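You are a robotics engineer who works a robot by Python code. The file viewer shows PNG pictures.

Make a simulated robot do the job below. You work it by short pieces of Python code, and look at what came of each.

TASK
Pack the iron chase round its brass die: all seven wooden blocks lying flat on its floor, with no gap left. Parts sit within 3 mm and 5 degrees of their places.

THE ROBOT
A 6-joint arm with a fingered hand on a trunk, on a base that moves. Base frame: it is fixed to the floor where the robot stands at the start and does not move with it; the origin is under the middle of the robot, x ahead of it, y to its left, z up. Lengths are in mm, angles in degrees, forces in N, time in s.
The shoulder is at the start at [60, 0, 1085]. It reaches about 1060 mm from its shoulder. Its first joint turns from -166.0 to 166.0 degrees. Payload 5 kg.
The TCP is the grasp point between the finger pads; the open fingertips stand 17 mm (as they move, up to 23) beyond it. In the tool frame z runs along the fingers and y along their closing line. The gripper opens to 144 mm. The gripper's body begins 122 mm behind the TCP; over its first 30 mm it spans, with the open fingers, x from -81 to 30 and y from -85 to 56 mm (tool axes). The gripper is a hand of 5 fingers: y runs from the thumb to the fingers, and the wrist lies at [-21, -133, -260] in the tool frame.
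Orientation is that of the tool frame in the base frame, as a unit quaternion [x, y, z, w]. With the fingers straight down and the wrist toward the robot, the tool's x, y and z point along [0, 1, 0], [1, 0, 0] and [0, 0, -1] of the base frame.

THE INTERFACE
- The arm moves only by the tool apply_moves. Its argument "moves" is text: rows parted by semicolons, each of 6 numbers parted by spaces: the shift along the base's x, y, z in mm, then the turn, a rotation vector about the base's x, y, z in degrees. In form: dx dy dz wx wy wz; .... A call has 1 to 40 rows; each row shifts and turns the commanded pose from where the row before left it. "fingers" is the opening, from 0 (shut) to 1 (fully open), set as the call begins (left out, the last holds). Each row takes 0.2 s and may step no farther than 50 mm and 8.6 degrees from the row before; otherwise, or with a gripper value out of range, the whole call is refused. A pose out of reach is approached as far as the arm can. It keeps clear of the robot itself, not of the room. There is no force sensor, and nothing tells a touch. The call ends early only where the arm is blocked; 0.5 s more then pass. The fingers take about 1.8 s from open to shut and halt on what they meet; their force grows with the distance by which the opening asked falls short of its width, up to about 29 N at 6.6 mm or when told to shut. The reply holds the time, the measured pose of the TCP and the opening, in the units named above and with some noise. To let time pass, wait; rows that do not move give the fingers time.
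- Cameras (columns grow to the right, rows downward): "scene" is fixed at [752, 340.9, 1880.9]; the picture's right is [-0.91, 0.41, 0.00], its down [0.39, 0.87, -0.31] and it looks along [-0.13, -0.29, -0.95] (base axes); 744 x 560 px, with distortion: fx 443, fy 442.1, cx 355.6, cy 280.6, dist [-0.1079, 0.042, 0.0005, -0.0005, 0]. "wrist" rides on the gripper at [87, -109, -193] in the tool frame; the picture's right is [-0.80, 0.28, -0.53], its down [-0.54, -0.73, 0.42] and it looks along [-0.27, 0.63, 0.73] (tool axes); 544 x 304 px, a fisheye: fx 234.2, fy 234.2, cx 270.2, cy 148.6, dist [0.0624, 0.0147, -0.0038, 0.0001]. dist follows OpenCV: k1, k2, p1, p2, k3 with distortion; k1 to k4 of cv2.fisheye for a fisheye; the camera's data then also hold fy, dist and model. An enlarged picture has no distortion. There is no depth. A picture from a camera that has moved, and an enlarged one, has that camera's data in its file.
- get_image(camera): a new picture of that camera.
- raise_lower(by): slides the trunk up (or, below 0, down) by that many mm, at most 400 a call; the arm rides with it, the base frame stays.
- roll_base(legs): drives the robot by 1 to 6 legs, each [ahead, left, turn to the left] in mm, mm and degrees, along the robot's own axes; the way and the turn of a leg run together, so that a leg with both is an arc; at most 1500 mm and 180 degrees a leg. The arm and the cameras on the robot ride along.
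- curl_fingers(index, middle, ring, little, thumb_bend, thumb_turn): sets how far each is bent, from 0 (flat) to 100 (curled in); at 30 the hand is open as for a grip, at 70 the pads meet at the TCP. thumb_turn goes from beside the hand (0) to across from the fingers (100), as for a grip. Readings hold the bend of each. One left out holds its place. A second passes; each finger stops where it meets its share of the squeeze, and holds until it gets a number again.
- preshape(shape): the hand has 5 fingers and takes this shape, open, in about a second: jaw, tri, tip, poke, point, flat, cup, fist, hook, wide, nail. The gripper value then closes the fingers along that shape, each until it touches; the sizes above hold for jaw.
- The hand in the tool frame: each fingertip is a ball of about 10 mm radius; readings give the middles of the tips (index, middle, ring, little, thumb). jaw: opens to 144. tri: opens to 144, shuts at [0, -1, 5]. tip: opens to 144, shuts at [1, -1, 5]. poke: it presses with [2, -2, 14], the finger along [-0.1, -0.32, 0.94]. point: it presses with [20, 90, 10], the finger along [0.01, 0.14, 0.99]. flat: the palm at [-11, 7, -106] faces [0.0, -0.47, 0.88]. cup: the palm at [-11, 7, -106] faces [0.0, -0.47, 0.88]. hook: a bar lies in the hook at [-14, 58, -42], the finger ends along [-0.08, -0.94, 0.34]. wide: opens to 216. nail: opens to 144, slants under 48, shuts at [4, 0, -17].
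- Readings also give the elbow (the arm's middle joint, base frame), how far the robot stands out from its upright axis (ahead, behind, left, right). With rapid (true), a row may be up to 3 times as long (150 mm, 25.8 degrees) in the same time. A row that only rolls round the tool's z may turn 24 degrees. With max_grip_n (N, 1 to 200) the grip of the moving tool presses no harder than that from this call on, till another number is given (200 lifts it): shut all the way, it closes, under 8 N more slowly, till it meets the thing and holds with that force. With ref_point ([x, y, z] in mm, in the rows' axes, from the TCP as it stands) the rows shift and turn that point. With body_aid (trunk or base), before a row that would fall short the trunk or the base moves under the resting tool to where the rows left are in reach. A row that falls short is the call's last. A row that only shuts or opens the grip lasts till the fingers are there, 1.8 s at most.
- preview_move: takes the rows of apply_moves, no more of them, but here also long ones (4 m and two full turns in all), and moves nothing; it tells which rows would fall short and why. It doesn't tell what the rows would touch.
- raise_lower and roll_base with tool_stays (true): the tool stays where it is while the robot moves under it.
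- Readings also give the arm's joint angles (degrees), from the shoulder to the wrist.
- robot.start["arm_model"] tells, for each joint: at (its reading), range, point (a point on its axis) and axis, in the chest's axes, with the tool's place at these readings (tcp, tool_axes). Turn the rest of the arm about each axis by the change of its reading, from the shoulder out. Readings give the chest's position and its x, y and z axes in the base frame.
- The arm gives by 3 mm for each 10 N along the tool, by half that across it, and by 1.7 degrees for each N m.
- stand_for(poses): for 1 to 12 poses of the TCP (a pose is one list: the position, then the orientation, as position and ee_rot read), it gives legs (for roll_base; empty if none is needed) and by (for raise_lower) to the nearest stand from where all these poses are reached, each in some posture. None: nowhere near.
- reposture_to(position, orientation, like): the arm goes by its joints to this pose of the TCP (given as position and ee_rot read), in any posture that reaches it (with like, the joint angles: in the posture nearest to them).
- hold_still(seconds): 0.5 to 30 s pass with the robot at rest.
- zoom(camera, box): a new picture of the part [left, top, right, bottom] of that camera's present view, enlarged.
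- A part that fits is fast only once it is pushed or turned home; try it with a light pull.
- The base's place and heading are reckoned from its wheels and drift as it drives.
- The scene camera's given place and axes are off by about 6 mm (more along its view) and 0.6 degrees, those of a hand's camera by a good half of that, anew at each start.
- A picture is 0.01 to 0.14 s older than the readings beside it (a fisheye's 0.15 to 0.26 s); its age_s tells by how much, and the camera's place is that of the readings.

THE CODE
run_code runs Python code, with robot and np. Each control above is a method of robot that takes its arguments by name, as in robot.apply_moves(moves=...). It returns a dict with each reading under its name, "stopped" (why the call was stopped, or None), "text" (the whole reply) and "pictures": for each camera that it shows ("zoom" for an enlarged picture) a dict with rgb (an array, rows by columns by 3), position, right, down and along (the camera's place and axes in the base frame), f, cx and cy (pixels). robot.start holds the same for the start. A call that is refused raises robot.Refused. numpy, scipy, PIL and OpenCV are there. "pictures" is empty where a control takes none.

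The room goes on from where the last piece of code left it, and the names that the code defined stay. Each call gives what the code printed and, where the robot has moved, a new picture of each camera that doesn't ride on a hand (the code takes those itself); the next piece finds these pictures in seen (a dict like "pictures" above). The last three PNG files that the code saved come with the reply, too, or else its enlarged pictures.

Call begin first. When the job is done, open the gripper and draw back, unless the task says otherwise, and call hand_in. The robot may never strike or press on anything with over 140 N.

Request:
begin()

```text
The code runs in /workdir/runs/start0.
time_s: 0.0
position: [448.4, -255.6, 1154.3]
ee_rot: [0.708, 0.707, -0.001, 0.0]
width: 143.5
shape: jaw
bend: [30.0, 30.0, 30.0, 30.0, 30.0, 97.0]
fingertips: [[9.0, 80.7, 4.8], [-16.3, 82.1, 6.0], [-39.0, 83.6, -0.5], [-61.3, 80.2, -26.7], [0.3, -83.4, 2.6]]
joint angles: [47.3, -11.9, 0.0, 110.7, 12.5, 68.4, -77.4]
elbow: [36.8, 26.2, 1438.9]
trunk travel left (down, up): [-494.0, 96.0]
robot x, y, heading: [0.6, -0.9, -0.1]
stands out: [557.0, 319.0, 319.0, 345.0]
chest position: [1.1, -0.2, 1083.6]
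chest axes: [[1.0, 0.0, -0.0003], [0.0, 1.0, 0.0002], [0.0003, -0.0002, 1.0]]
at 0 s; pictures: scene
```

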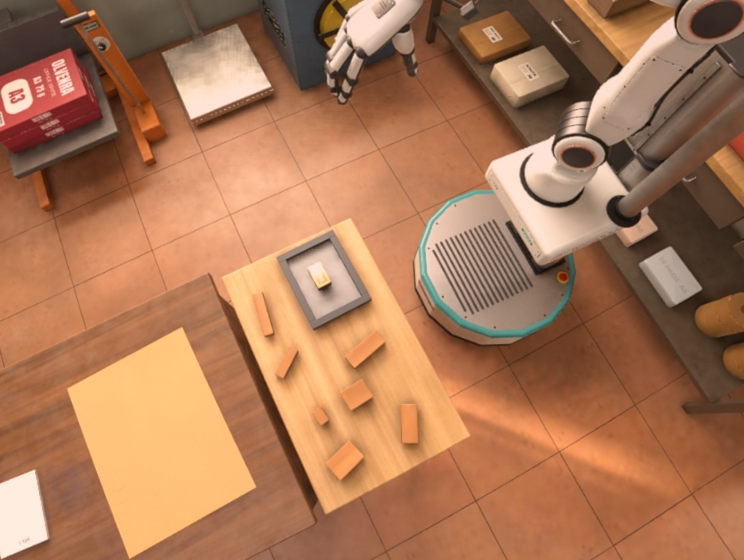

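```python
import numpy as np, cv2
from PIL import Image
print(robot.start.keys())
print(robot.start['arm_model'])
print({k:v for k,v in robot.start['pictures']['scene'].items() if k!='rgb'})
z=robot.zoom(camera='scene',box=[210,200,490,520])
print(z['text'])
Image.fromarray(z['pictures']['zoom']['rgb']).save('a.png')
z2=robot.zoom(camera='scene',box=[265,220,385,340])
Image.fromarray(z2['pictures']['zoom']['rgb']).save('b.png')
print({k:v for k,v in z2['pictures']['zoom'].items() if k!='rgb'})
w=robot.get_image(camera='wrist')
print(w['text'])
Image.fromarray(w['pictures']['wrist']['rgb']).save('c.png')
print({k:v for k,v in w['pictures']['wrist'].items() if k!='rgb'})
```

```text
dict_keys(['stopped', 'text', 'time_s', 'position', 'ee_rot', 'width', 'shape', 'bend', 'fingertips', 'joint angles', 'elbow', 'trunk travel left (down, up)', 'robot x, y, heading', 'stands out', 'chest position', 'chest axes', 'pictures', 'arm_model'])
{'at': [47.35, -11.89, 0.0, 110.71, 12.51, 68.44, -77.4], 'range': [[-164.0, 164.0], [-84.0, 118.0], [0.0, 0.0], [2.0, 147.0], [-164.0, 164.0], [-164.0, 164.0], [-172.0, 172.0]], 'point': [[59.7, 0.1, -171.4], [59.7, 0.2, 0.3], [44.9, 16.3, 104.1], [36.2, 25.6, 354.5], [128.1, -74.2, 373.0], [314.9, -277.0, 330.3], [357.1, -277.0, 274.4]], 'axis': [[0.0003, -0.0002, -1.0], [0.7355, 0.6775, 0.0001], [0.0, 0.0, 0.0], [0.7355, 0.6775, 0.0001], [0.6696, -0.7268, -0.1531], [0.9761, 0.1881, 0.1089], [0.6017, -0.0008, -0.7987]], 'slides': [False, False, False, False, False, False, False], 'tcp': [448.2, -255.9, 70.1], 'tool_axes': [[0.0008, 1.0, -0.0004], [1.0, -0.0008, -0.0001], [-0.0001, -0.0004, -1.0]]}
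{'position': array([ 752. ,  340.9, 1880.9]), 'right': array([-0.9141,  0.4055,  0.    ]), 'down': array([ 0.3853,  0.8685, -0.3119]), 'along': array([-0.1265, -0.2851, -0.9501]), 'f': 443.0, 'cx': 355.6, 'cy': 280.6, 'fy': 442.1, 'dist': array([-0.1079,  0.042 ,  0.0005, -0.0005,  0.    ]), 'model': 'radial', 'age_s': 0.081}
1.70 times; it has an f, cx and cy of its own
{'position': array([ 752. ,  340.9, 1880.9]), 'right': array([-0.9141,  0.4055,  0.    ]), 'down': array([ 0.3853,  0.8685, -0.3119]), 'along': array([-0.1265, -0.2851, -0.9501]), 'f': 2065.5, 'cx': 515.7, 'cy': 285.1, 'age_s': 0.081}
taken
{'position': array([ 339.8, -169.9, 1347.8]), 'right': array([ 0.284 , -0.7968,  0.5333]), 'down': array([-0.7263, -0.5419, -0.4229]), 'along': array([ 0.626 , -0.2672, -0.7327]), 'f': 234.2, 'cx': 270.2, 'cy': 148.6, 'fy': 234.2, 'dist': array([ 0.0624,  0.0147, -0.0038,  0.0001]), 'model': 'fisheye', 'age_s': 0.237}
at 0 s; pictures: a.png, b.png, c.png
```

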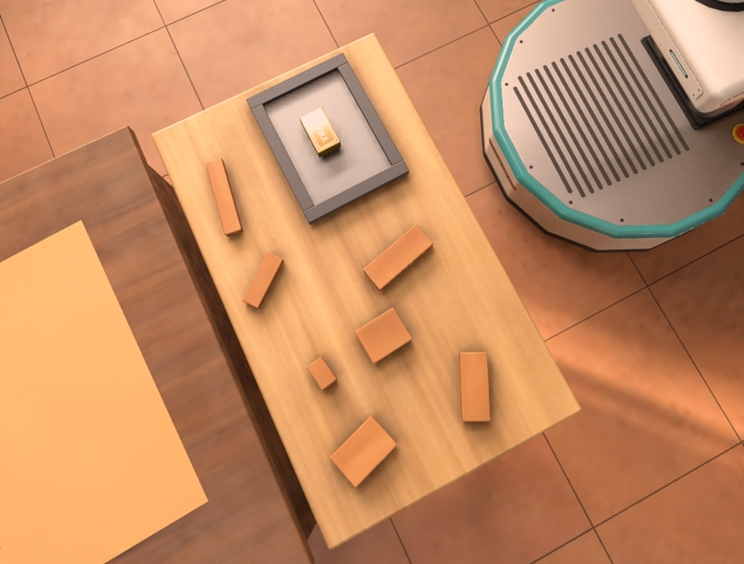

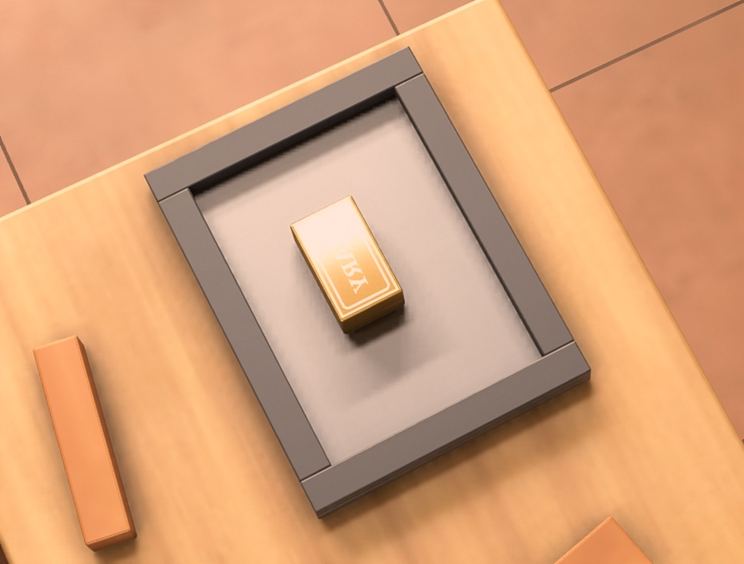

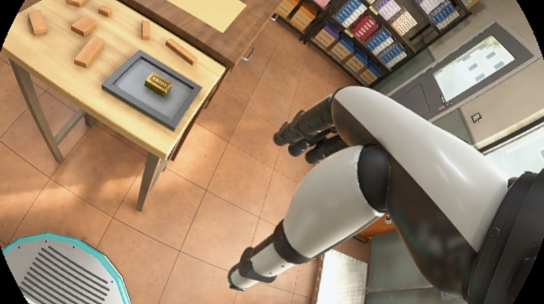

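```python
from scipy.spatial.transform import Rotation as Rot
import pickle
def ray(p,uv):
    uv=np.atleast_2d(np.array(uv,float))
    K=np.array([[p['f'],0,p['cx']],[0,p.get('fy',p['f']),p['cy']],[0,0,1]],float)
    m=p.get('model')
    if m=='fisheye':
        n=cv2.fisheye.undistortPoints(uv.reshape(-1,1,2),K,np.array(p['dist'],float)).reshape(-1,2)
    elif m=='radial':
        n=cv2.undistortPoints(uv.reshape(-1,1,2),K,np.array(p['dist'],float)).reshape(-1,2)
    else:
        n=(uv-[p['cx'],p['cy']])/p['f']
    d=n[:,:1]*p['right']+n[:,1:]*p['down']+p['along']
    return d/np.linalg.norm(d,axis=1,keepdims=True)
def onz(p,uv,z):
    d=ray(p,uv); o=np.array(p['position'])
    return o+d*((z-o[2])/d[:,2:3])
def proj(p,P):
    P=np.atleast_2d(np.array(P,float))-p['position']
    c=np.stack([P@p['right'],P@p['down'],P@p['along']],1)
    K=np.array([[p['f'],0,p['cx']],[0,p.get('fy',p['f']),p['cy']],[0,0,1]],float)
    m=p.get('model')
    if m=='fisheye':
        return cv2.fisheye.projectPoints(c.reshape(-1,1,3),np.zeros(3),np.zeros(3),K,np.array(p['dist'],float))[0].reshape(-1,2)
    if m=='radial':
        return cv2.projectPoints(c.reshape(-1,1,3),np.zeros(3),np.zeros(3),K,np.array(p['dist'],float))[0].reshape(-1,2)
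    return c[:,:2]/c[:,2:]*p['f']+[p['cx'],p['cy']]
def tri(obs):
    A=np.zeros((3,3));b=np.zeros(3)
    for p,uv in obs:
        d=ray(p,uv)[0];M=np.eye(3)-np.outer(d,d);A+=M;b+=M@p['position']
    X=np.linalg.solve(A,b)
    return X,[np.round(np.linalg.norm(np.cross(X-p['position'],ray(p,uv)[0])),1) for p,uv in obs]
def save(p,n,s=1):
    im=Image.fromarray(p['rgb'] if isinstance(p,dict) else p)
    if s!=1: im=im.resize((int(im.width*s),int(im.height*s)),Image.LANCZOS)
    im.save(n)
def Z(box,cam='scene'):
    return robot.zoom(camera=cam,box=[int(b) for b in box])['pictures']['zoom']
def W(): return robot.get_image(camera='wrist')['pictures']['wrist']
S0=robot.start['pictures']['scene']; W0=w['pictures']['wrist']; ZC=z2['pictures']['zoom']
for a,b in [((277,258),(201,86)),((333,229),(173,130)),((371,298),(102,87)),((312,328),(137,50)),((350,219),(163,156)),((222,275),(226,67))]:
    print(tri([(S0,a),(W0,b)]))
ZA=Z([235,285,359,385]);save(ZA,'a.png')
ZB=Z([315,315,439,415]);save(ZB,'b.png')
ZD=Z([302,390,426,490]);save(ZD,'c.png')
```

```text
(array([771.85065252, -89.97909284, 889.47932752]), [np.float64(4.6), np.float64(4.6)])
(array([ 617.53605977, -105.46702238,  885.35377029]), [np.float64(2.8), np.float64(2.8)])
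(array([606.77885997,  91.09860485, 879.74692077]), [np.float64(5.0), np.float64(5.0)])
(array([757.69209314, 105.40211494, 884.42088968]), [np.float64(0.9), np.float64(0.9)])
(array([ 562.83123025, -120.97224215,  863.86952009]), [np.float64(0.2), np.float64(0.2)])
(array([ 909.36253619, -107.46375935,  878.11243364]), [np.float64(3.6), np.float64(3.6)])
at 0 s; pictures: a.png, b.png, c.png
```

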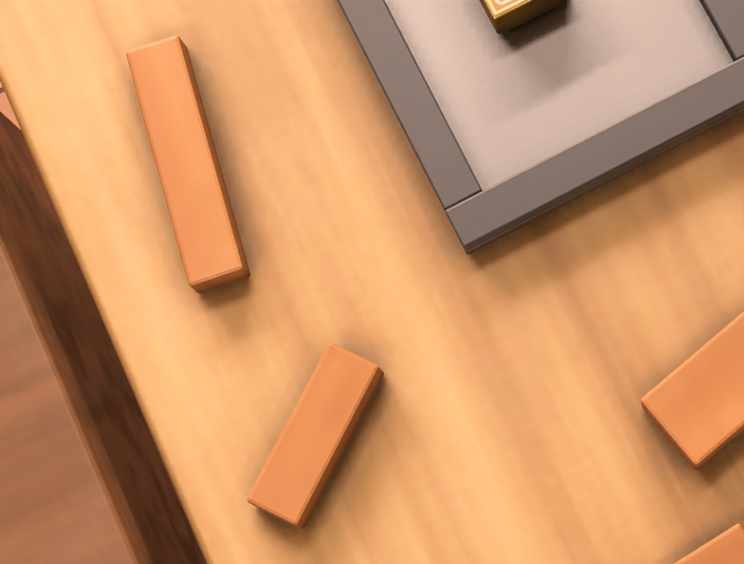

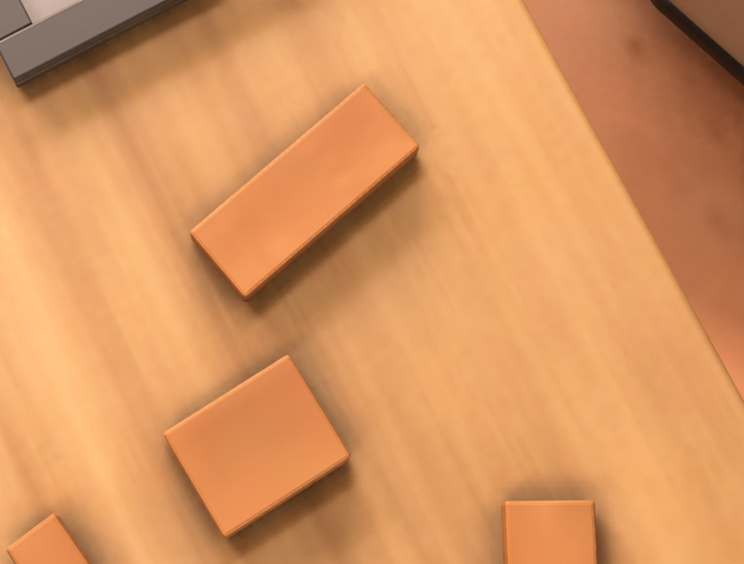

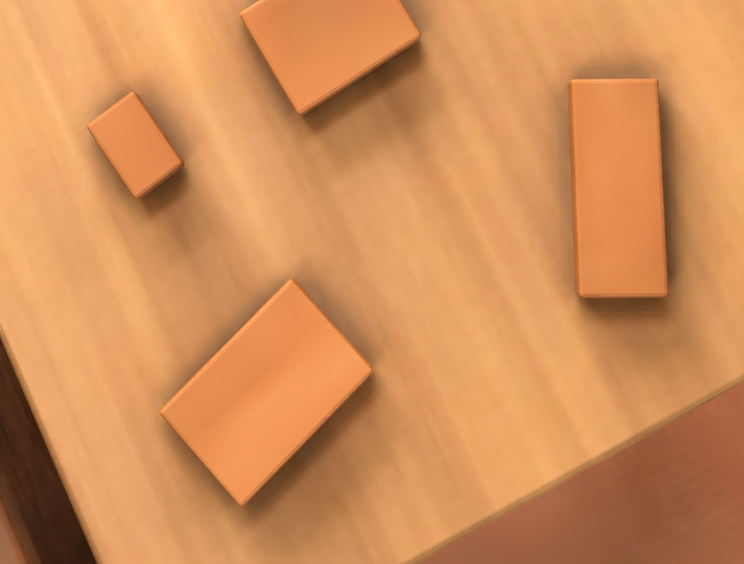

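```python
np.set_printoptions(precision=1,suppress=True,linewidth=150)
blk={'A':(ZA,[(127,52),(180,36),(245,266),(191,285)]),
'B':(ZA,[(333,343),(381,367),(298,526),(248,501)]),
'C':(ZB,[(364,84),(419,148),(245,297),(191,232)]),
'D':(ZB,[(288,354),(350,456),(227,536),(164,434)]),
'E':(ZD,[(133,92),(183,162),(138,197),(88,127)]),
'F':(ZD,[(569,79),(658,79),(667,295),(578,296)]),
'G':(ZD,[(292,279),(373,371),(242,505),(160,412)])}
def rect(P):
    P=P[:,:2];e=np.roll(P,-1,0)-P
    L=np.linalg.norm(e,axis=1);an=np.degrees(np.arctan2(e[:,1],e[:,0]))
    return P.mean(0),L,an
for k,(p,uv) in blk.items():
    print(k,*rect(onz(p,uv,893)))
print('in',*rect(onz(ZC,[(190,188),(395,86),(543,356),(331,465)],885)))
print(onz(ZC,[(190,188),(395,86),(543,356),(331,465)],885))
print('out',*rect(onz(ZC,[(144,175),(409,46),(591,369),(316,511)],885)))
print('die',*rect(onz(ZC,[(290,225),(352,195),(403,290),(340,321)],897)))
print(onz(ZC,[(290,225),(352,195),(403,290),(340,321)],897))
print('table',onz(S0,[(350,219),(222,275),(325,513),(469,435)],870))
```

```text
A [847.2  30.6] [ 22.8 103.   22.8 103.8] [173.9  84.7  -3.9 -95.3]
B [838.8 157.5] [21.9 69.4 22.4 69.6] [ 130.    40.4  -49.5 -140. ]
C [666. 201.] [34.3 92.4 33.7 92.6] [ 105.8   16.3  -73.8 -163.3]
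D [724.2 284.3] [45.8 56.5 45.6 57.5] [  97.7    8.1  -81.  -171.7]
E [813.7 295.1] [33.5 21.8 33.4 22. ] [ 103.6   13.   -76.1 -166.6]
F [646.  386.6] [35.5 80.8 34.6 81.2] [ 156.1   66.1  -23.3 -113.3]
G [802.2 399.2] [45.7 68.7 45.5 69.5] [ 109.3   19.4  -69.6 -160.4]
in [686.7   3.5] [119.2 166.2 118.8 165. ] [-175.3   93.7    4.2  -86.2]
[[751.5 -74.2 885. ]
 [632.7 -84.  885. ]
 [622.1  81.8 885. ]
 [740.6  90.5 885. ]]
out [686.6   3.5] [154.  200.4 153.6 199.9] [-175.7   94.     4.1  -85.8]
die [693.1  -2.4] [35.  57.5 35.1 57.4] [-176.3   93.9    3.6  -86.3]
[[712.5 -29.9 897. ]
 [677.6 -32.2 897. ]
 [673.7  25.1 897. ]
 [708.7  27.4 897. ]]
table [[ 563.8 -118.   870. ]
 [ 908.8 -107.5  870. ]
 [ 884.4  481.5  870. ]
 [ 534.8  464.7  870. ]]
at 0 s; pictures: none, as the robot has not moved
```

```python
import time
pcs={'A':(2,9),'B':(2,6),'C':(3,8),'D':(4,5),'E':(2,3),'F':(3,7),'G':(4,6)}
def solve(du,dv):
    g=np.full((10,14),'.');g[du:du+3,dv:dv+5]='#';out=[]
    def rec(rem,pl):
        e=np.argwhere(g=='.')
        if len(e)==0: out.append((dict(pl),g.copy()));return
        i,j=e[0]
        for k in rem:
            for a,b in {pcs[k],pcs[k][::-1]}:
                if i+a<=10 and j+b<=14 and (g[i:i+a,j:j+b]=='.').all():
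                    g[i:i+a,j:j+b]=k;pl[k]=(i,j,a,b)
                    rec([r for r in rem if r!=k],pl)
                    g[i:i+a,j:j+b]='.';del pl[k]
    rec(list(pcs),{});return out
for du in (3,4,5):
    for dv in (3,4,5):
        print(du,dv,len(solve(du,dv)))
for pl,g in solve(4,4):
    print(pl);print('\n'.join(''.join(r[::-1]) for r in g[::-1]))
def Rdown(yaw):
    # yaw = heading of tool y in base xy
    y=np.array([np.cos(np.radians(yaw)),np.sin(np.radians(yaw)),0]);z=np.array([0,0,-1.]);x=np.cross(y,z)
    return np.stack([x,y,z],1)
print(Rdown(0))
poses=[[687,3,900]+list(Rot.from_matrix(Rdown(y)).as_quat()) for y in (-86,4,94)]+[[802,400,885]+list(Rot.from_matrix(Rdown(y)).as_quat()) for y in (-70,20,110)]+[[847,30,885]+list(Rot.from_matrix(Rdown(y)).as_quat()) for y in (-5,85)]
print(robot.stand_for(poses=[[float(v) for v in p] for p in poses])['text'])
```

```text
3 3 1
3 4 1
3 5 1
4 3 1
4 4 1
4 5 1
5 3 0
5 4 0
5 5 0
{'D': (np.int64(0), np.int64(0), 4, 5), 'A': (np.int64(0), np.int64(5), 2, 9), 'B': (np.int64(2), np.int64(5), 2, 6), 'C': (np.int64(2), np.int64(11), 8, 3), 'G': (np.int64(4), np.int64(0), 6, 4), 'E': (np.int64(4), np.int64(9), 3, 2), 'F': (np.int64(7), np.int64(4), 3, 7)}
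CCCFFFFFFFGGGG
CCCFFFFFFFGGGG
CCCFFFFFFFGGGG
CCCEE#####GGGG
CCCEE#####GGGG
CCCEE#####GGGG
CCCBBBBBBDDDDD
CCCBBBBBBDDDDD
AAAAAAAAADDDDD
AAAAAAAAADDDDD
[[-0.  1.  0.]
 [ 1.  0.  0.]
 [ 0.  0. -1.]]
legs: [[225.0, 150.0, 0.0]]
by: 0.0
at 0 s; pictures: scene
```

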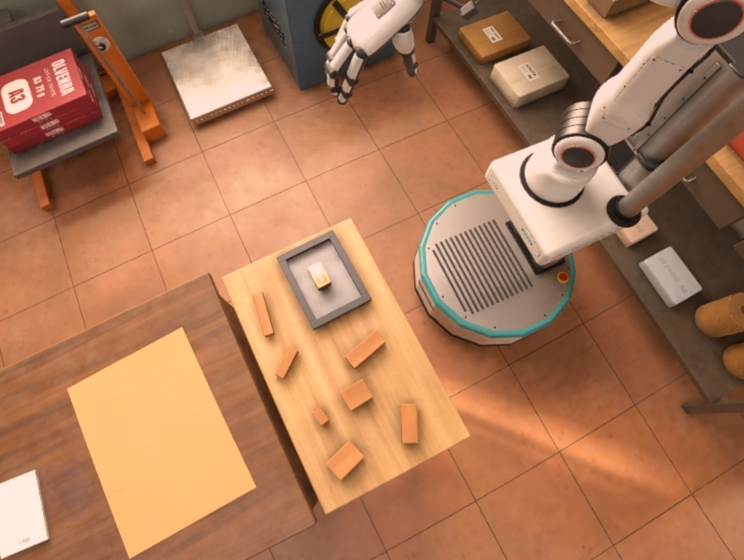

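```python
from scipy.optimize import least_squares
AM=robot.start['arm_model']
q0=np.array(AM['at']);PT=np.array(AM['point']);AX=np.array(AM['axis']);RG=np.array(AM['range'])
T0=np.array(AM['tcp']);R0=np.array(AM['tool_axes']).T
def fk(q,full=False):
    R=np.eye(3);t=np.zeros(3);pts=[]
    for i in range(7):
        pts.append(R@PT[i]+t)
        if i==2: continue
        Ri=Rot.from_rotvec(AX[i]/np.linalg.norm(AX[i])*np.radians(q[i]-q0[i])).as_matrix()
        t=R@(PT[i]-Ri@PT[i])+t;R=R@Ri
    if full: return R@T0+t,R@R0,np.array(pts)
    return R@T0+t,R@R0
idx=[0,1,3,4,5,6]
def ik(p,R,chest,qs=None):
    qs=q0 if qs is None else np.array(qs,float)
    def f(x):
        q=np.zeros(7);q[idx]=x;pp,RR=fk(q)
        return np.r_[pp+chest-p,300*Rot.from_matrix(RR@R.T).as_rotvec()]
    s=least_squares(f,np.clip(qs[idx],RG[idx,0]+.1,RG[idx,1]-.1),bounds=(RG[idx,0],RG[idx,1]),max_nfev=60)
    q=np.zeros(7);q[idx]=s.x
    return q,np.linalg.norm(s.fun)
for ch in ([130,150,1083.6],[130,150,950]):
  ch=np.array(ch)
  for P in ([687,3,900],[802,400,885],[646,386,885]):
    qz,e=ik(np.array(P),Rdown(0),ch)
    print(ch,P)
    for sg in (1,-1):
        q=qz
        for y in range(0,181,30):
            q,e=ik(np.array(P),Rdown(sg*y),ch,q);print('  ',sg*y,q,round(e,1))
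```

```text
[ 130.   150.  1083.6] [687, 3, 900]
   0 [ 24.8   8.1   0.  128.   52.5  20.1 -81.7] 0.0
   30 [  30.6   15.4    0.   118.1   42.2   46.7 -113.9] 0.0
   60 [  31.3   24.6    0.   104.6   24.1   71.  -136.6] 0.0
   90 [  28.4   33.5    0.    90.6    4.9   93.1 -159.6] 0.0
   120 [  20.3   36.8    0.    84.2  -12.1  102.  -172. ] 46.8
   150 [   8.7   32.5    0.    93.   -24.3   91.9 -172. ] 130.9
   180 [  -1.4   27.3    0.   108.7  -39.7   76.  -172. ] 189.3
   0 [ 24.8   8.1   0.  128.   52.5  20.1 -81.7] 0.0
   -30 [  14.9    5.8    0.   130.9  132.   -13.4 -113.7] 0.0
   -60 [  5.9   9.9   0.  125.7 132.8 -40.9 -69.3] 0.0
   -90 [  1.7  18.1   0.  114.3 152.  -66.3 -44.1] 0.0
   -120 [  1.6  24.6   0.  107.  164.  -80.7 -19.1] 33.8
   -150 [  3.5  25.4   0.  110.7 164.  -76.7   4.2] 118.7
   -180 [  5.5  24.6   0.  115.9 164.  -66.4  26.6] 196.6
[ 130.   150.  1083.6] [802, 400, 885]
   0 [-25.5  26.7   0.  103.9 -51.8  24.6  58.2] 0.0
   30 [-18.   27.1   0.  103.3  24.5  17.4 -42.1] 0.0
   60 [-12.4  33.    0.   93.8  37.2  42.5 -94.1] 0.0
   90 [ -10.4   42.9    0.    77.1   23.2   71.1 -121.3] 0.0
   120 [ -11.7   55.6    0.    54.7    3.6  101.5 -148. ] 0.0
   150 [ -16.3   62.2    0.    42.2  -15.5  120.1 -172. ] 32.9
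   180 [ -25.6   51.4    0.    61.5  -22.6  102.3 -172. ] 134.5
   0 [-25.5  26.7   0.  103.9 -51.8  24.6  58.2] 0.0
   -30 [-31.5  32.    0.   95.4 -62.6  51.9  81.4] 0.0
   -60 [-33.9  41.5   0.   79.5 -63.3  80.3  89.7] 0.0
   -90 [-32.9  53.9   0.   57.8 -66.  110.2  93.1] 0.0
   -120 [-29.6  71.7   0.   25.5 -83.5 152.5  82.6] 0.0
   -150 [-25.1  72.9   0.   22.7 -77.9 164.   99.8] 22.6
   -180 [-19.9  75.3   0.   18.2 -60.6 164.  128.7] 22.2
[ 130.   150.  1083.6] [646, 386, 885]
   0 [-33.6   8.1   0.  130.8 120.2 -24.7 -81.3] 0.0
   30 [-23.2   7.4   0.  131.7  43.3   6.7 -51.9] 0.0
   60 [ -15.1   12.7    0.   124.7   53.3   33.4 -105.6] 0.0
   90 [ -12.1   21.2    0.   112.4   34.5   58.5 -128.1] 0.0
   120 [ -13.6   30.2    0.    98.3   15.1   81.3 -149.5] 0.0
   150 [ -18.1   37.7    0.    85.8   -4.6  100.7 -172. ] 3.4
   180 [ -29.7   35.6    0.    88.8  -17.9   95.8 -172. ] 91.8
   0 [-33.6   8.1   0.  130.8 120.2 -24.7 -81.3] 0.0
   -30 [-40.7  14.4   0.  122.3 138.9 -51.4 -54.8] 0.0
   -60 [-42.5  23.1   0.  109.4 160.1 -75.  -32.4] 0.0
   -90 [-41.5  26.3   0.  108.9 164.  -78.6  -7.6] 68.4
   -120 [-39.2  26.2   0.  113.4 164.  -71.4  14.4] 151.3
   -150 [-37.7  24.9   0.  119.  164.  -58.5  37.8] 221.9
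   -180 [-38.5  22.4   0.  124.4 164.  -41.3  66. ] 267.4
[130 150 950] [687, 3, 900]
   0 [ 24.8  -3.8   0.  119.9  18.2  37.9 -54.1] 0.0
   30 [ 30.6   4.8   0.  110.5  24.7  61.6 -99.5] 0.0
   60 [  31.3   15.4    0.    97.1   13.7   86.8 -130.3] 0.0
   90 [  28.4   25.6    0.    82.8   -4.1  111.1 -159.5] 0.0
   120 [  19.7   27.1    0.    80.1  -18.2  116.1 -172. ] 64.3
   150 [   7.7   21.5    0.    90.7  -28.2  104.  -172. ] 158.8
   180 [  -3.8   15.4    0.   107.4  -42.4   87.7 -172. ] 228.9
   0 [ 24.8  -3.8   0.  119.9  18.2  37.9 -54.1] 0.0
   -30 [ 14.9  -6.5   0.  122.7 -27.4  33.7  20.1] 0.0
   -60 [  5.9  -1.7   0.  117.7 -55.8  56.2  62.9] 0.0
   -90 [  1.7   7.8   0.  106.8 -63.6  82.5  80.5] 0.0
   -120 [  2.2  18.6   0.   92.8 -66.3 107.1  90.4] 0.0
   -150 [  5.9  28.2   0.   78.9 -68.2 129.9  97.9] 0.0
   -180 [ 11.3  35.    0.   68.5 -67.8 148.4 107.6] 0.0
[130 150 950] [802, 400, 885]
   0 [-25.5  16.9   0.   97.2 -37.4  40.3  33.2] 0.0
   30 [-18.   17.4   0.   96.6   5.3  35.3 -31.1] 0.0
   60 [-12.4  24.2   0.   86.9  21.6  56.3 -82.5] 0.0
   90 [ -10.4   35.7    0.    69.5   13.9   85.1 -115.8] 0.0
   120 [ -11.7   51.2    0.    43.7   -5.5  119.5 -148.3] 0.0
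   150 [ -16.4   52.4    0.    41.4  -20.   130.1 -172. ] 52.6
   180 [ -25.8   41.2    0.    61.1  -25.2  111.2 -172. ] 158.2
   0 [-25.5  16.9   0.   97.2 -37.4  40.3  33.2] 0.0
   -30 [-31.5  23.1   0.   88.6 -57.5  65.5  63. ] 0.0
   -60 [-33.9  34.    0.   72.1 -66.3  95.2  74.2] 0.0
   -90 [-32.9  48.9   0.   47.6 -78.4 130.2  73.8] 0.0
   -120 [-29.8  58.    0.   31.9 -95.2 164.   69.6] 22.6
   -150 [-25.2  56.2   0.   35.  -78.3 164.   99.4] 51.4
   -180 [-19.9  58.4   0.   31.  -60.2 164.  129.5] 48.6
[130 150 950] [646, 386, 885]
   0 [-33.6  -5.    0.  123.4 -46.1  40.4  48. ] 0.0
   30 [-23.2  -5.8   0.  124.2   2.3  29.  -21.6] 0.0
   60 [-15.    0.5   0.  117.6  27.6  48.1 -83.5] 0.0
   90 [ -12.1   10.5    0.   105.6   21.3   73.3 -117.9] 0.0
   120 [ -13.6   21.     0.    91.6    5.9   97.7 -146.2] 0.0
   150 [ -18.7   28.7    0.    80.   -13.   117.3 -172. ] 13.6
   180 [ -30.5   24.7    0.    86.4  -22.7  108.5 -172. ] 113.9
   0 [-33.6  -5.    0.  123.4 -46.1  40.4  48. ] 0.0
   -30 [-40.7   2.5   0.  115.3 -60.9  66.5  75. ] 0.0
   -60 [-42.5  12.8   0.  102.6 -64.4  91.9  87.9] 0.0
   -90 [-40.3  23.1   0.   88.5 -65.5 115.   96.6] 0.0
   -120 [-35.6  31.4   0.   76.1 -65.5 135.2 105.3] 0.0
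   -150 [-29.7  36.1   0.   68.9 -59.2 146.6 120.7] 0.0
   -180 [-23.5  35.5   0.   69.8 -39.  139.7 150.3] 0.0
at 0 s; pictures: none, as the robot has not moved
```

```python
r=robot.roll_base(legs=[[130,150,0]]);print(r['text'])
r=robot.raise_lower(by=-140,tool_stays=True);print(r['text'])
```

```text
time_s: 1.7
position: [578.6, -102.6, 1155.3]
ee_rot: [0.707, 0.707, -0.001, 0.0]
width: 143.5
shape: jaw
bend: [30.0, 30.0, 30.0, 30.0, 30.0, 97.0]
fingertips: [[9.0, 80.7, 4.8], [-16.3, 82.1, 6.0], [-39.0, 83.6, -0.5], [-61.3, 80.2, -26.7], [0.3, -83.4, 2.6]]
joint angles: [47.3, -11.9, 0.0, 110.7, 12.5, 68.4, -77.4]
elbow: [166.7, 177.0, 1440.9]
trunk travel left (down, up): [-494.0, 96.0]
robot x, y, heading: [129.5, 155.6, 0.2]
stands out: [556.0, 319.0, 319.0, 345.0]
chest position: [129.7, 153.8, 1085.2]
chest axes: [[1.0, 0.0018, 0.0], [-0.0018, 1.0, 0.0005], [0.0, -0.0005, 1.0]]
time_s: 4.3
position: [579.2, -102.3, 1153.5]
ee_rot: [0.707, 0.707, -0.001, -0.001]
width: 143.5
shape: jaw
bend: [30.0, 30.0, 30.0, 30.0, 30.0, 97.0]
fingertips: [[9.0, 80.7, 4.8], [-16.3, 82.1, 6.0], [-39.0, 83.6, -0.5], [-61.3, 80.2, -26.7], [0.3, -83.4, 2.6]]
joint angles: [47.3, -9.4, 0.0, 88.9, 0.8, 89.6, -74.8]
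elbow: [179.1, 168.9, 1303.7]
trunk travel left (down, up): [-354.0, 236.0]
robot x, y, heading: [129.7, 155.8, 0.2]
stands out: [557.0, 319.0, 319.0, 345.0]
chest position: [129.3, 153.7, 946.5]
chest axes: [[1.0, 0.0018, -0.0003], [-0.0018, 1.0, 0.0002], [0.0003, -0.0002, 1.0]]
at 4 s; pictures: scene
```

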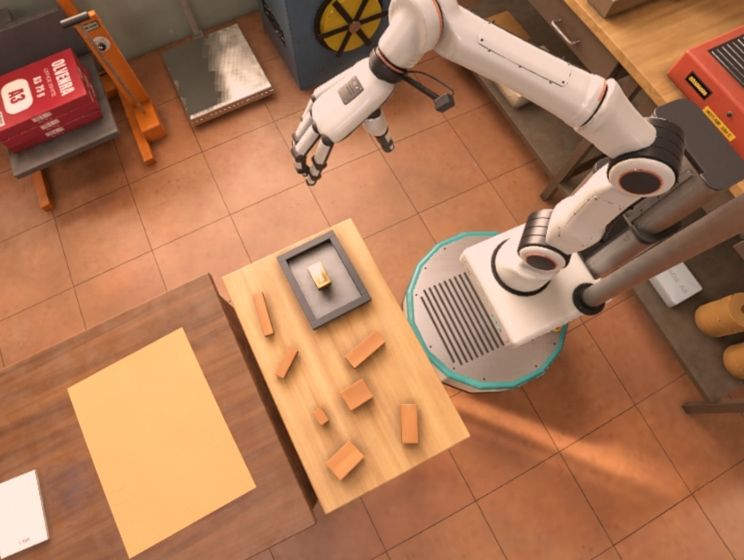

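```python
last=r
def pose(r=None):
    r=last if r is None else r
    return np.array(r['position'],float),Rot.from_quat(r['ee_rot']).as_matrix()
def rows(dp,dw,step=35,ang=7,n=None):
    if n is None: n=int(max(1,np.ceil(np.linalg.norm(dp)/step),np.ceil(np.linalg.norm(dw)/ang)))
    return [np.r_[np.array(dp)/n,np.array(dw)/n]]*n
def fmt(rs): return '; '.join(' '.join('%.3f'%v for v in x) for x in rs)
def do(rs,**k):
    global last
    for i in range(0,len(rs),40):
        last=robot.apply_moves(moves=fmt(rs[i:i+40]),**k)
        if last['stopped']: print('STOPPED',last['stopped']);break
    return last
def goto(p,R=None,step=35,ang=7,**k):
    p0,R0_=pose()
    dw=np.zeros(3) if R is None else Rot.from_matrix(R@R0_.T).as_rotvec(degrees=True)
    return do(rows(np.array(p)-p0,dw,step,ang),**k)
def st():
    p,R=pose();print('pos',p,'yaw %.2f'%np.degrees(np.arctan2(R[1,1],R[0,1])),'z',np.round(R[:,2],4).tolist(),'w',last['width'],'q',last['joint angles'])
def hold(s=0.5):
    global last
    last=robot.hold_still(seconds=s);return last
goto([700,-30,1000],Rdown(0));st();hold();st()
print(last['text'])
w=W();save(w,'a.png',2)
```

```text
pos [ 698.4  -28.4 1001.1] yaw -0.00 z [-0.0014, -0.0014, -1.0] w 143.8 q [28.4, -3.7, 0.0, 104.9, 8.0, 55.6, -53.9]
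pos [ 698.4  -28.4 1001. ] yaw 0.00 z [-0.0028, 0.0, -1.0] w 143.8 q [28.4, -3.7, 0.0, 104.9, 8.0, 55.6, -53.9]
time_s: 7.1
position: [698.4, -28.4, 1001.0]
ee_rot: [0.707, 0.707, -0.001, -0.001]
width: 143.8
shape: jaw
bend: [30.0, 30.0, 30.0, 30.0, 30.0, 97.0]
fingertips: [[9.0, 80.7, 4.8], [-16.3, 82.1, 6.0], [-39.0, 83.6, -0.5], [-61.5, 80.4, -26.9], [0.3, -83.4, 2.6]]
joint angles: [28.4, -3.7, 0.0, 104.9, 8.0, 55.6, -53.9]
elbow: [206.6, 144.3, 1305.3]
trunk travel left (down, up): [-354.0, 236.0]
robot x, y, heading: [129.7, 155.8, 0.2]
stands out: [677.0, 319.0, 319.0, 319.0]
chest position: [129.6, 153.8, 946.4]
chest axes: [[1.0, 0.0018, -0.0006], [-0.0018, 1.0, 0.0001], [0.0006, -0.0001, 1.0]]
at 7 s; pictures: scene, a.png
```

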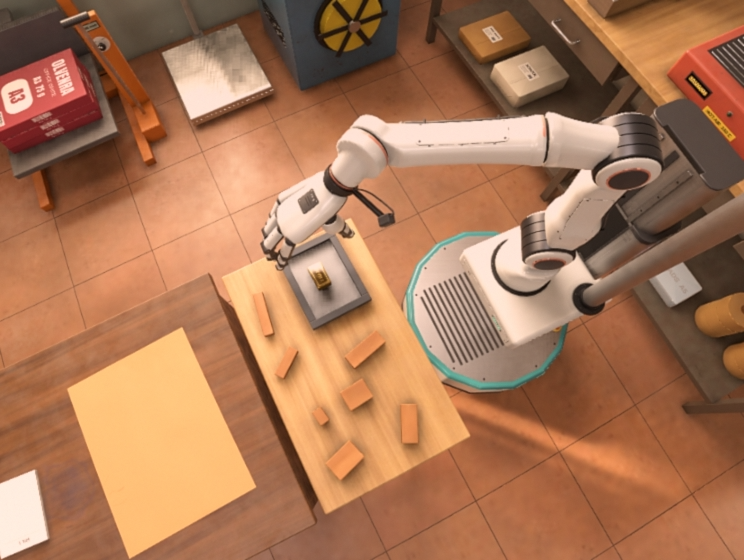

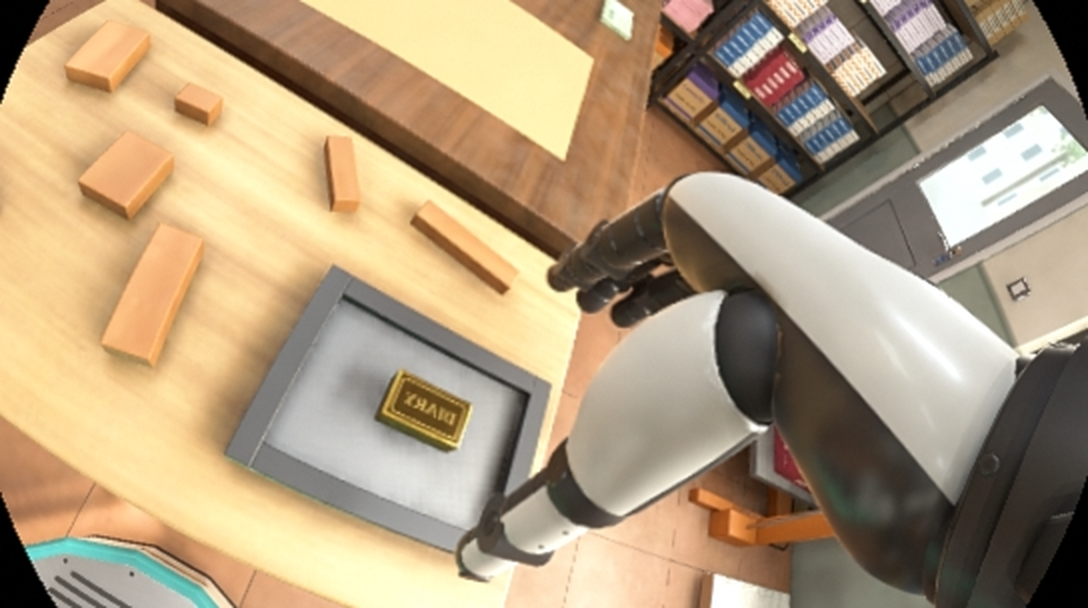

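```python
V={}
def Zat(P,size_mm,cam='wrist',base=None):
    # zoom on world point(s)
    b=W() if cam=='wrist' else S0
    P=np.atleast_2d(P);c=proj(b,P.mean(0))[0]
    d=np.linalg.norm(P.mean(0)-b['position'])
    hh=size_mm/2/d*b['f'];H,Wd=b['rgb'].shape[:2];hw=hh*Wd/H
    hw=min(hw,Wd/2);hh=min(hh,H/2)
    c[0]=np.clip(c[0],hw,Wd-hw);c[1]=np.clip(c[1],hh,H-hh)
    rr=robot.zoom(camera=cam,box=[int(round(v)) for v in (c[0]-hw,c[1]-hh,c[0]+hw,c[1]+hh)])
    p=rr['pictures']['zoom'];p['tool']=pose();return p
goto([690,-50,985],Rdown(0));hold();st()
V['c0']=Zat([687,3,885],240);p=V['c0'];print({k:v for k,v in p.items() if k!='rgb'},p['rgb'].shape);save(p,'a.png',2)
V['c0d']=Zat([693,-3,885],100);p=V['c0d'];print({k:v for k,v in p.items() if k!='rgb'},p['rgb'].shape);save(p,'b.png',2)
```

```text
pos [690.7 -50.3 985.8] yaw 0.08 z [0.0085, -0.0028, -1.0] w 143.8 q [31.6, -2.9, 0.0, 106.3, 11.4, 54.3, -58.8]
{'position': array([ 580.8,   35.8, 1176.9]), 'right': array([ 0.3, -0.8,  0.5]), 'down': array([-0.7, -0.5, -0.4]), 'along': array([ 0.6, -0.3, -0.7]), 'f': 264.0, 'cx': 437.9, 'cy': 175.3, 'age_s': 0.228, 'tool': (array([690.7, -50.3, 985.8]), array([[-0.,  1.,  0.],
       [ 1.,  0., -0.],
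       [-0.,  0., -1.]]))} (544, 544, 3)
{'position': array([ 580.8,   35.8, 1176.9]), 'right': array([ 0.3, -0.8,  0.5]), 'down': array([-0.7, -0.5, -0.4]), 'along': array([ 0.6, -0.3, -0.7]), 'f': 827.2, 'cx': 565.8, 'cy': 74.2, 'age_s': 0.228, 'tool': (array([690.7, -50.3, 985.8]), array([[-0.,  1.,  0.],
       [ 1.,  0., -0.],
       [-0.,  0., -1.]]))} (544, 544, 3)
at 8 s; pictures: scene, a.png, b.png
```

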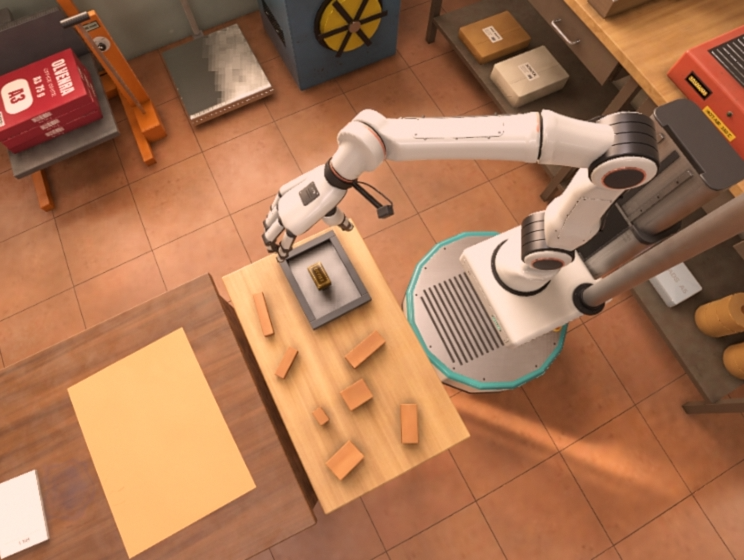

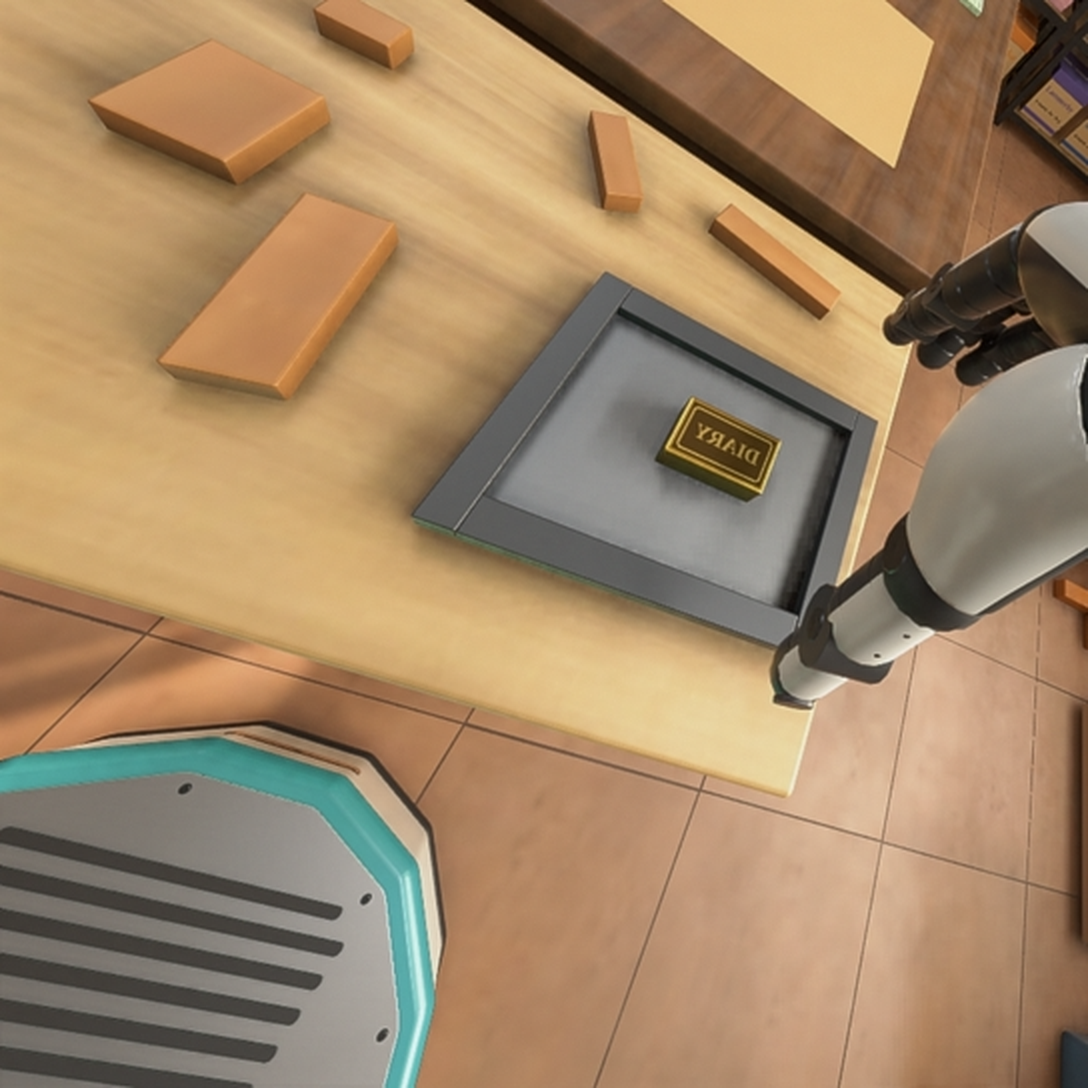

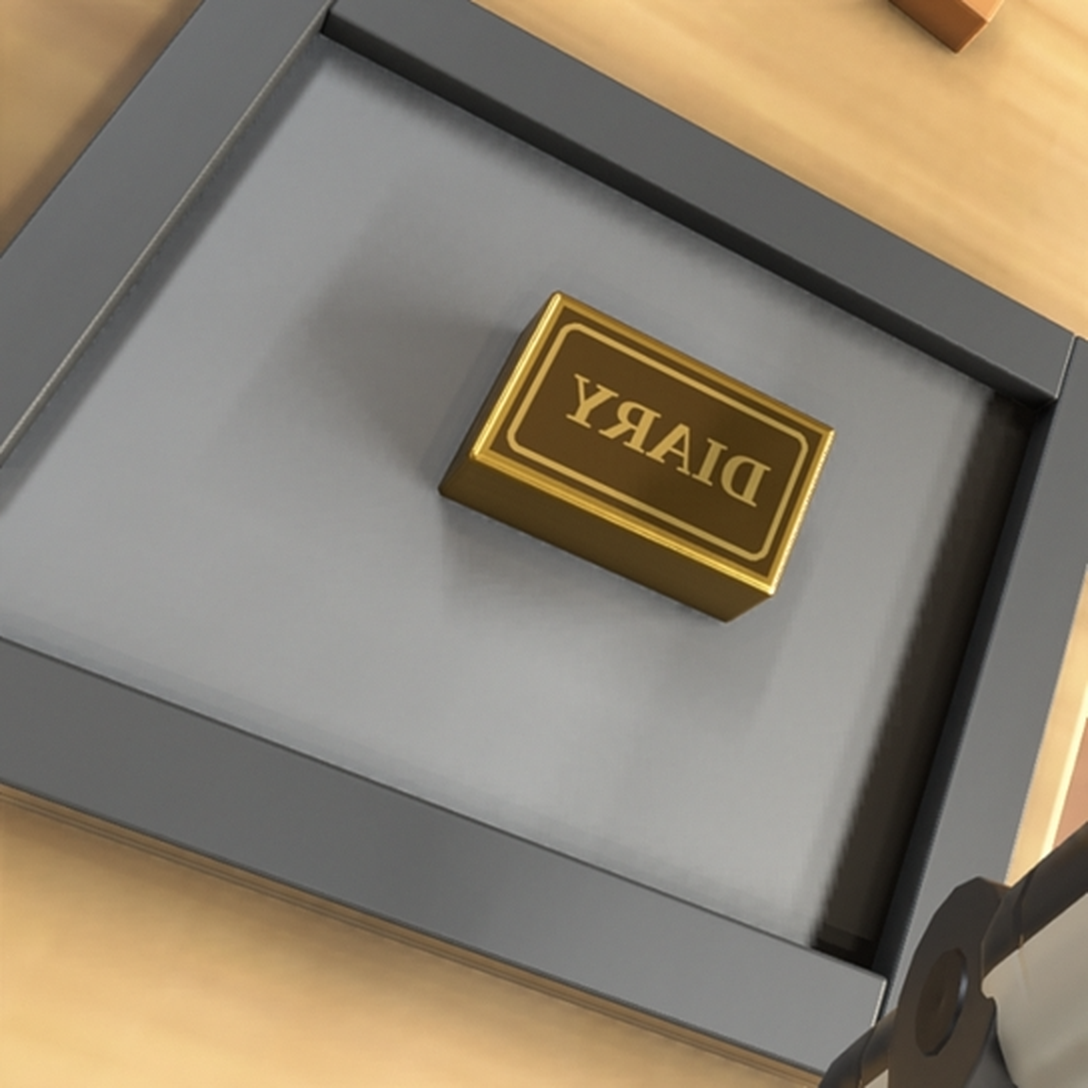

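```python
np.set_printoptions(precision=2,suppress=True,linewidth=170)
for i in range(4):
    hold();print(last['position'],last['ee_rot'],last['joint angles']);w=W();print(w['position'],np.round(w['along'],4).tolist())
def Zfit(P,cam='wrist',margin=8,base=None):
    b=(W() if cam=='wrist' else S0) if base is None else base
    uv=proj(b,P);lo=uv.min(0)-margin;hi=uv.max(0)+margin
    H,Wd=b['rgb'].shape[:2]
    lo=np.maximum(lo,0);hi=np.minimum(hi,[Wd,H])
    rr=robot.zoom(camera=cam,box=[int(round(v)) for v in (*lo,*hi)])
    p=rr['pictures']['zoom'];p['tool']=pose();p['cam']=cam;p['q']=last['joint angles'];return p
def rz(a):
    a=np.radians(a);return np.array([[np.cos(a),-np.sin(a),0],[np.sin(a),np.cos(a),0],[0,0,1]])
CH=np.array([[sx*77,sy*100,0] for sx in(-1,1) for sy in (-1,1)])@rz(4).T+[687,3,885]
ims=[]
for nm,yaw,zz in [('v0',0,975),('v1',45,985),('v2',85,975),('v3',-45,985),('v4',-88,975)]:
    R=Rdown(yaw);P=np.array([687,3,zz])-R[:,0]*65+R[:,1]*10
    if nm=='v3': goto([690,-50,1000],Rdown(20))
    goto(P,R);hold();st()
    V[nm]=Zfit(CH,margin=3);ims.append(V[nm]['rgb']);print(V[nm]['f'],V[nm]['rgb'].shape)
def mosaic(ims,n=3):
    h=max(i.shape[0] for i in ims);w_=max(i.shape[1] for i in ims)
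    M=np.zeros((h*int(np.ceil(len(ims)/n)),w_*min(n,len(ims)),3),np.uint8)
    for k,i in enumerate(ims): M[(k//n)*h:(k//n)*h+i.shape[0],(k%n)*w_:(k%n)*w_+i.shape[1]]=i
    return M
save(mosaic(ims),'a.png')
```

```text
[690.7, -50.3, 985.9] [0.707, 0.708, 0.002, 0.004] [31.6, -2.9, 0.0, 106.3, 11.4, 54.3, -58.8]
[ 580.8   35.9 1176.9] [0.6316, -0.2695, -0.727]
[690.7, -50.3, 985.8] [0.707, 0.708, 0.002, 0.004] [31.6, -2.9, 0.0, 106.3, 11.4, 54.3, -58.8]
[ 580.9   35.9 1176.9] [0.6315, -0.2694, -0.7271]
[690.7, -50.3, 985.8] [0.706, 0.708, 0.001, 0.002] [31.6, -2.9, 0.0, 106.3, 11.4, 54.3, -58.8]
[ 580.9   35.8 1176.9] [0.6315, -0.2694, -0.7271]
[690.7, -50.3, 985.8] [0.707, 0.708, 0.001, 0.004] [31.6, -2.9, 0.0, 106.3, 11.4, 54.3, -58.8]
[ 580.9   35.9 1176.9] [0.6315, -0.2694, -0.7271]
pos [697.1 -60.8 976.1] yaw 0.08 z [0.0, 0.0, -1.0] w 143.8 q [32.4, -0.6, 0.0, 105.1, 12.1, 54.0, -60.1]
470.4 (544, 544, 3)
pos [739.8 -37.3 982.7] yaw 44.97 z [-0.0082, 0.0012, -1.0] w 143.8 q [32.7, 18.3, 0.0, 80.7, 10.7, 90.0, -111.9]
527.9 (544, 544, 3)
pos [754.1   8.  977.3] yaw 84.84 z [0.0022, 0.0039, -1.0] w 143.8 q [26.4, 32.8, 0.0, 60.9, -8.0, 123.6, -152.3]
504.2 (544, 544, 3)
pos [647.6 -47.9 984.8] yaw -44.61 z [-0.0026, 0.0011, -1.0] w 143.8 q [19.8, -12.7, 0.0, 115.9, -34.9, 51.9, 22.1]
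510.0 (544, 544, 3)
pos [623.1 -10.1 973.3] yaw -88.17 z [0.0, 0.0, -1.0] w 143.8 q [4.6, -6.1, 0.0, 111.2, -64.3, 88.3, 68.3]
469.3 (544, 544, 3)
at 24 s; pictures: scene, a.png
```

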